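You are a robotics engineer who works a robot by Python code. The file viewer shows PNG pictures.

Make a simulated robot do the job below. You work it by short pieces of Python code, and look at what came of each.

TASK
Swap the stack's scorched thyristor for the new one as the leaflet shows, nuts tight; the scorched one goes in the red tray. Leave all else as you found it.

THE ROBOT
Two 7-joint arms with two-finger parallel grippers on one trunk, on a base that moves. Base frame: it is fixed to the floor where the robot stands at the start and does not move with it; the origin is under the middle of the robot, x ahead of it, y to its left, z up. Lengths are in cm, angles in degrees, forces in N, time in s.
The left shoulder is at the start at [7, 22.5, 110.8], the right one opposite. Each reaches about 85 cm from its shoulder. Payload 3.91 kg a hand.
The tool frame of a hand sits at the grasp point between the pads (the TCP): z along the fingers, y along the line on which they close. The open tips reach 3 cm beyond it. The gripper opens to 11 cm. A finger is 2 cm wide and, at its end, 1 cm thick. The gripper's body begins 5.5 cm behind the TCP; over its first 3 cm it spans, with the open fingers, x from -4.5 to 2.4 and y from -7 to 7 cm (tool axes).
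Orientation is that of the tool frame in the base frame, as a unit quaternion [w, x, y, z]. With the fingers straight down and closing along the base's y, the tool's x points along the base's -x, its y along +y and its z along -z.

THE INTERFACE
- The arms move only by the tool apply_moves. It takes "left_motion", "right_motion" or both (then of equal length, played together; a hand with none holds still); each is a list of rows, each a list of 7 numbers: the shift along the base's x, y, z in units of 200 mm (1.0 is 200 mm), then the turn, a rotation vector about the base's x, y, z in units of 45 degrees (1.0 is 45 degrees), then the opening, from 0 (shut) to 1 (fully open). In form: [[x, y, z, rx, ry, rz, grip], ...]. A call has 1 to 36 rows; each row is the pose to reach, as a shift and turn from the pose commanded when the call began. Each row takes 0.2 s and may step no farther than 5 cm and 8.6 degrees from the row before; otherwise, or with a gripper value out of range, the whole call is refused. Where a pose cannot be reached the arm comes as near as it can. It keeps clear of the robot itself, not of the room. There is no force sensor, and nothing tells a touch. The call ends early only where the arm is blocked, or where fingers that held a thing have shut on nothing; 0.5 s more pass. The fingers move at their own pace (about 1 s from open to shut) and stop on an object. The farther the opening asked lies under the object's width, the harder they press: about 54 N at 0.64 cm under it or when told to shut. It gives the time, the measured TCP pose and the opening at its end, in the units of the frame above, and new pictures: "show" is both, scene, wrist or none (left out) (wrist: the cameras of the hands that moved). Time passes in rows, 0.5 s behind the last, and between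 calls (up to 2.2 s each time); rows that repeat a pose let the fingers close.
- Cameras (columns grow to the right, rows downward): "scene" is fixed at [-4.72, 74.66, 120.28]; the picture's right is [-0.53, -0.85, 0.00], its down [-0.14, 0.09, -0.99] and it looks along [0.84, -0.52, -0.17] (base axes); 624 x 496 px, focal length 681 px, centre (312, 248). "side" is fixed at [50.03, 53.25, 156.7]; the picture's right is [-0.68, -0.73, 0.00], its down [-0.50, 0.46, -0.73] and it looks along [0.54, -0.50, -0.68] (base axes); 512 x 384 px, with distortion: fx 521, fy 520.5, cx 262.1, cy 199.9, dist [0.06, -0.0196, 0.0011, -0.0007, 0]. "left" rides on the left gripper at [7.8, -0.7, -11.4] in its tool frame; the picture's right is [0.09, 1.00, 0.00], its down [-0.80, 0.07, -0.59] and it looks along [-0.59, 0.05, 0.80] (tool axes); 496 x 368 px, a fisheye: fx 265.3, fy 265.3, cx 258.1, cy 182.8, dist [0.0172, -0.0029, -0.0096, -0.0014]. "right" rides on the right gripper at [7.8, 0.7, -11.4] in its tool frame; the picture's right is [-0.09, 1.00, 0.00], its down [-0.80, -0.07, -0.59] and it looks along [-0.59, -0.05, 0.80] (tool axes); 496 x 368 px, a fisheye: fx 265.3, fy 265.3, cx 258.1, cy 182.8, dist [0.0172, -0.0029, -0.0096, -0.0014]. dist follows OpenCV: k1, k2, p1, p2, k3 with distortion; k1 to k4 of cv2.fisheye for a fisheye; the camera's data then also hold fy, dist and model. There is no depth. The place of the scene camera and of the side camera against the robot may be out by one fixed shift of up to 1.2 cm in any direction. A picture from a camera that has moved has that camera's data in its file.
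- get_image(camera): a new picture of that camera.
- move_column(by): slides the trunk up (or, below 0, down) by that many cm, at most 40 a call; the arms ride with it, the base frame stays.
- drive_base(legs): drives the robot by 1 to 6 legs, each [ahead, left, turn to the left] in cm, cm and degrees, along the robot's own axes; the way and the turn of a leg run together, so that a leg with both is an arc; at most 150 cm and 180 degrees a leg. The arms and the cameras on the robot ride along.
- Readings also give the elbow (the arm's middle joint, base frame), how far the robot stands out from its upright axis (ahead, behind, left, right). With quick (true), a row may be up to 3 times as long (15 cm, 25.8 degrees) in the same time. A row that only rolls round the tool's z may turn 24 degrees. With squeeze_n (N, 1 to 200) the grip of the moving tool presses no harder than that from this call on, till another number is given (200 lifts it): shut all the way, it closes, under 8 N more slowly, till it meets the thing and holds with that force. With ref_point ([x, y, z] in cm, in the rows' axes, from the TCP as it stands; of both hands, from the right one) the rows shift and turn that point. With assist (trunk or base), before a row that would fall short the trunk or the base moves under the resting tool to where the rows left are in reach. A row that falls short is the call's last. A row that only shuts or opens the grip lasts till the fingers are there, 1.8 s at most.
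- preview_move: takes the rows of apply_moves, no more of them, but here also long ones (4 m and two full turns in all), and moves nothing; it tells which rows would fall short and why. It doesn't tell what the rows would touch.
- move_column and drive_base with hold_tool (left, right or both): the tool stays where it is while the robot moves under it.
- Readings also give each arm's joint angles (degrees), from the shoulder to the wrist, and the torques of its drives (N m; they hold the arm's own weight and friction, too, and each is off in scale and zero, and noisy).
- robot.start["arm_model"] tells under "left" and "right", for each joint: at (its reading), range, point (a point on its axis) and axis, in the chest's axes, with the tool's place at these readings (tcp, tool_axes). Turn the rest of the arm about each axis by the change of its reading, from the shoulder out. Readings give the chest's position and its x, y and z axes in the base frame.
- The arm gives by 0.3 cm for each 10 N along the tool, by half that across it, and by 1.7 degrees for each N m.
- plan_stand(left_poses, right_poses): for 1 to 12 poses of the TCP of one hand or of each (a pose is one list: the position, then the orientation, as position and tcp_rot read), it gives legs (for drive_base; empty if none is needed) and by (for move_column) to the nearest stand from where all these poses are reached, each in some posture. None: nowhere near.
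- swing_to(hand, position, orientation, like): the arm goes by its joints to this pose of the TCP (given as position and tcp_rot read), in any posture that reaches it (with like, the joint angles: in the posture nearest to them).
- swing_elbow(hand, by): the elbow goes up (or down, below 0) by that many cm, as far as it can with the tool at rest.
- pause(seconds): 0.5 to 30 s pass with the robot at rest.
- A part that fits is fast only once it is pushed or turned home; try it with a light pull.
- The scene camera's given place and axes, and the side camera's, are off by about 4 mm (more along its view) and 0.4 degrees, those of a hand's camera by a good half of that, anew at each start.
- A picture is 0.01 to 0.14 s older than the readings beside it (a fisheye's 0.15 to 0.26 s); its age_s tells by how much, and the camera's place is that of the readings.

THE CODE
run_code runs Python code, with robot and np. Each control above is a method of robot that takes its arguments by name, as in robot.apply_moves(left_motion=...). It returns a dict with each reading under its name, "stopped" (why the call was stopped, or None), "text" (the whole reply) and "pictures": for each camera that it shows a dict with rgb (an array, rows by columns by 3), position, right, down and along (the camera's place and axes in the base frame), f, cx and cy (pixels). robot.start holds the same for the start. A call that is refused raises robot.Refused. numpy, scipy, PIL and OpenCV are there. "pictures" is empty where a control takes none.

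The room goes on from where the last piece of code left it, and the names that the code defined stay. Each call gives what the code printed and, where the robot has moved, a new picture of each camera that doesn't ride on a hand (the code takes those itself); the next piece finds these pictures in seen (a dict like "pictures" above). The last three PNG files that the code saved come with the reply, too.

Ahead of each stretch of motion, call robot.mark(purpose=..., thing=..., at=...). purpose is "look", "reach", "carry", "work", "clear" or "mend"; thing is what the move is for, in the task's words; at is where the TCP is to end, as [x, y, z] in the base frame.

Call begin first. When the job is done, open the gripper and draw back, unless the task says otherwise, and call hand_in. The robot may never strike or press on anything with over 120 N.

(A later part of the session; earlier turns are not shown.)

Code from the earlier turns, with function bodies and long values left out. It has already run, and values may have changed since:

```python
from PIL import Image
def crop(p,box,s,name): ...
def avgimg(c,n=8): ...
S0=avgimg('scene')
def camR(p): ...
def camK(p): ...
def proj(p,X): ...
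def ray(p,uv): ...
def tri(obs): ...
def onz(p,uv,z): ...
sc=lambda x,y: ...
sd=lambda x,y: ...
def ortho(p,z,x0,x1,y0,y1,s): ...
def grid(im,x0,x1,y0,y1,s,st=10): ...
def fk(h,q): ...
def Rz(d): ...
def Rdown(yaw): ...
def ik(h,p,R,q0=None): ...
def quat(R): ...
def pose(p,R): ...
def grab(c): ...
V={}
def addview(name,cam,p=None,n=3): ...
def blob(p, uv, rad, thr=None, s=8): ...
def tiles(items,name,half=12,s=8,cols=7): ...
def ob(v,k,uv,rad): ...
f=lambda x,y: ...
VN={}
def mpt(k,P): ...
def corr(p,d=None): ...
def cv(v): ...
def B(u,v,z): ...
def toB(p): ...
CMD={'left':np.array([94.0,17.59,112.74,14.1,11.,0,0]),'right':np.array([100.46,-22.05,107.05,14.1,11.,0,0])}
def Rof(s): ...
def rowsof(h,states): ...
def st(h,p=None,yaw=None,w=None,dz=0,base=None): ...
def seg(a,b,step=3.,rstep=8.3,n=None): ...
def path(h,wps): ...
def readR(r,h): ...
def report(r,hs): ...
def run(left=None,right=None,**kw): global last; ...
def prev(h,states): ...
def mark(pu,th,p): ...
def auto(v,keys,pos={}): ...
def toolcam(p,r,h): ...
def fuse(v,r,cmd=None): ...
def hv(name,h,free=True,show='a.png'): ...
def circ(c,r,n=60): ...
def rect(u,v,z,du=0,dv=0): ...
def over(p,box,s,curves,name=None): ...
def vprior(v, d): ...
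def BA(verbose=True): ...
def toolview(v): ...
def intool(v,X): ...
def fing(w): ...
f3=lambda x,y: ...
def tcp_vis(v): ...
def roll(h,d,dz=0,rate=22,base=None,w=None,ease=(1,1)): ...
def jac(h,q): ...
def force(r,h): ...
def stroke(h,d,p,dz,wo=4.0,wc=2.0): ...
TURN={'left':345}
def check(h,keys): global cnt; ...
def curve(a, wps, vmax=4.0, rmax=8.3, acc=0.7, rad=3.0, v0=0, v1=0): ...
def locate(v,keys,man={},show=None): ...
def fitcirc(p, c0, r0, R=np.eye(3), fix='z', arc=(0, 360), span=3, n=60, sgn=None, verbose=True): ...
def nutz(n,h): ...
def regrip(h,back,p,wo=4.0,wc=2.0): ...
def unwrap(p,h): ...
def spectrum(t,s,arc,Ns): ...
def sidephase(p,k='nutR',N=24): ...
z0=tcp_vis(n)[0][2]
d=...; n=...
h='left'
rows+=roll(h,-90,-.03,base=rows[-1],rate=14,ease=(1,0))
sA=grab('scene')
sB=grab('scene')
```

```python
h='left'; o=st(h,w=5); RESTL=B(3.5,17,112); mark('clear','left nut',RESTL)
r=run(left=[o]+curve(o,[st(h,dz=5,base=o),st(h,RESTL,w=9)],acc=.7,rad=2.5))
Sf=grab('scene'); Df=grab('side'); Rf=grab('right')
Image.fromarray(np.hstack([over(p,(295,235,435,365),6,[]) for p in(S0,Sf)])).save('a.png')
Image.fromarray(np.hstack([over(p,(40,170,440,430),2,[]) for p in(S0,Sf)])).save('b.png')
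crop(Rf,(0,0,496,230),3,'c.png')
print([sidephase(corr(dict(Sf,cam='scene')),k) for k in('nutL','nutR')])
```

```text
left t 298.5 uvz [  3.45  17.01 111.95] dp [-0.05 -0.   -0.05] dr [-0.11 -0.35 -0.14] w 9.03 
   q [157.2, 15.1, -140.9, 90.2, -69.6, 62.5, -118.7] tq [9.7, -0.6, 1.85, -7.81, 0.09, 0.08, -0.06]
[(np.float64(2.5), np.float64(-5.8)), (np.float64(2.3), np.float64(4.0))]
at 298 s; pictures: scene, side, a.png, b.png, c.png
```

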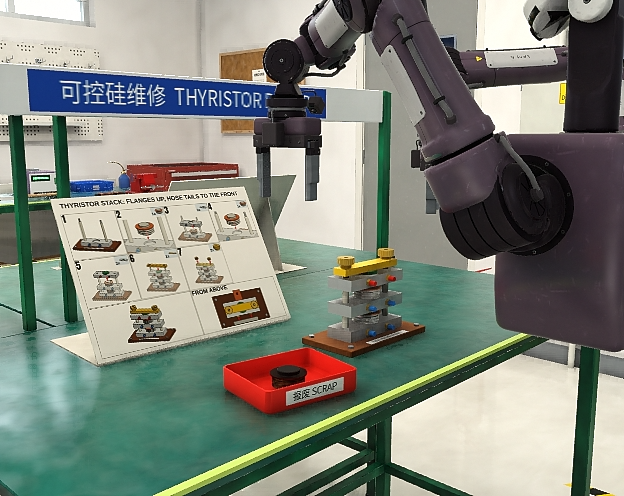

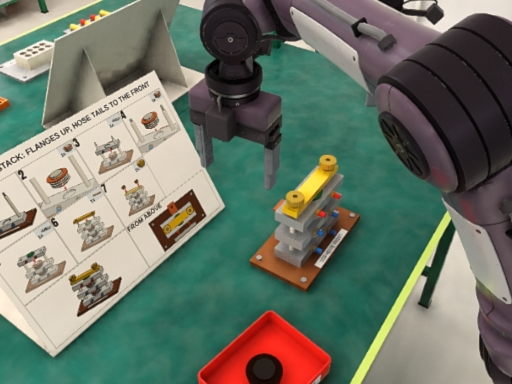

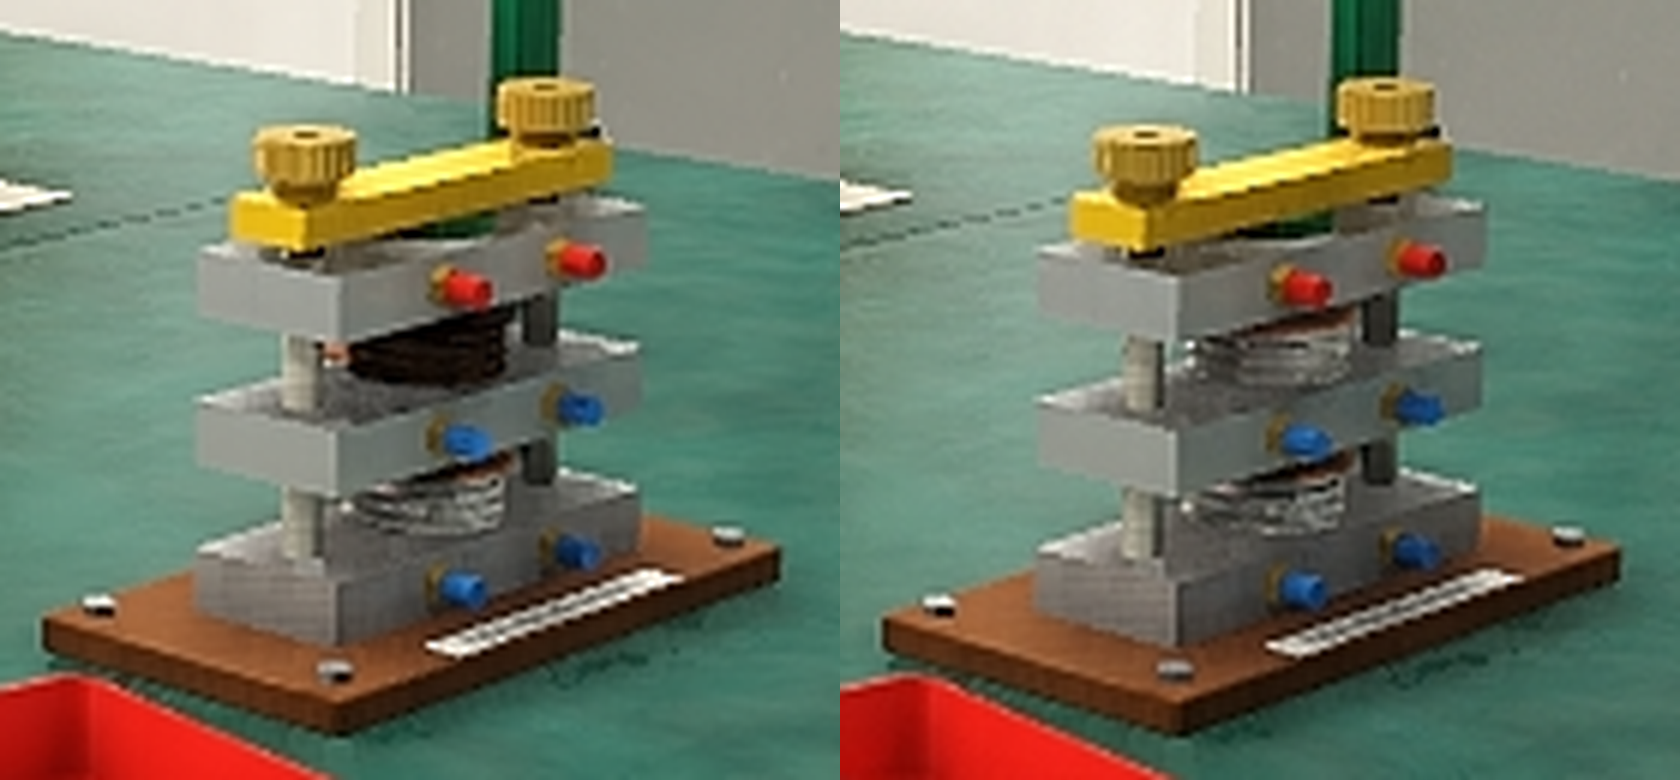

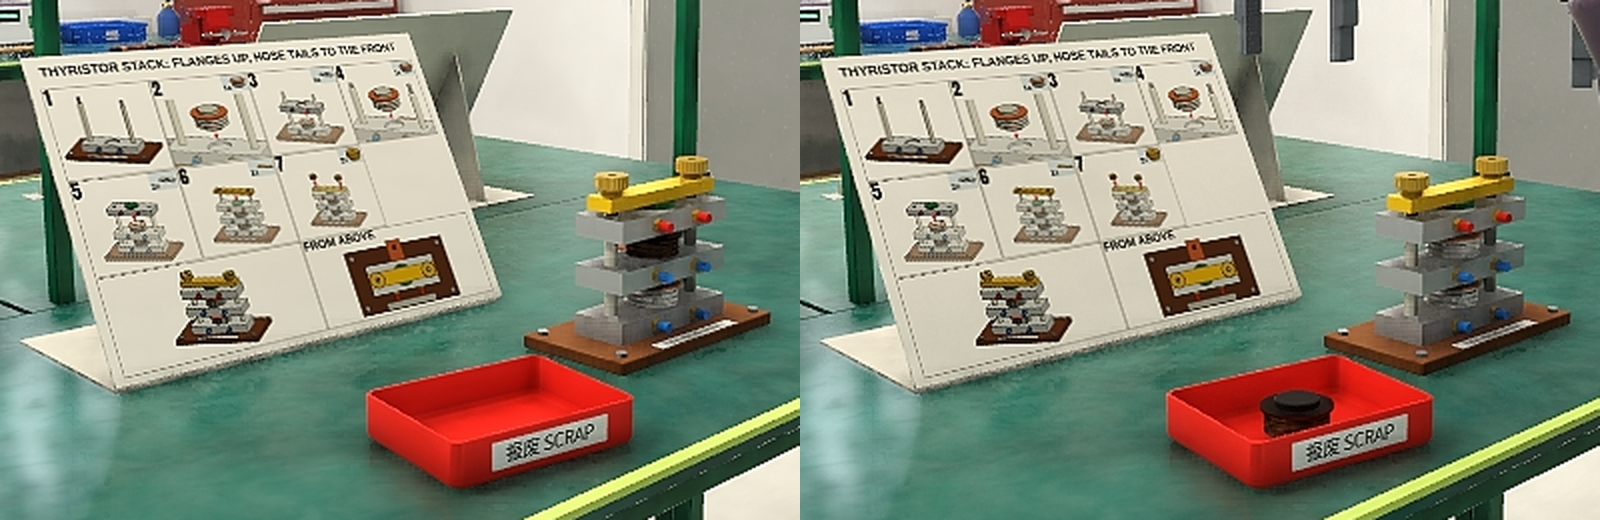

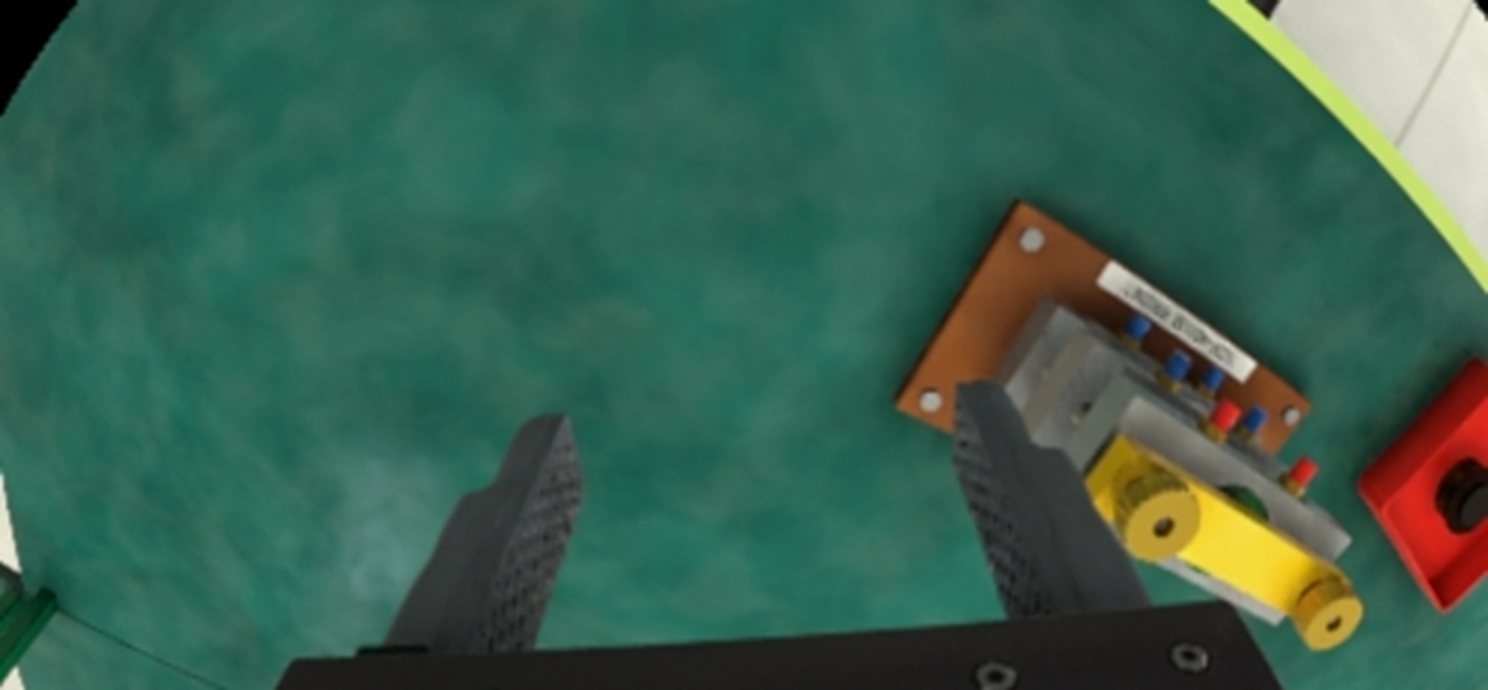

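Request:
hand_in()

```text
Handed in.
```

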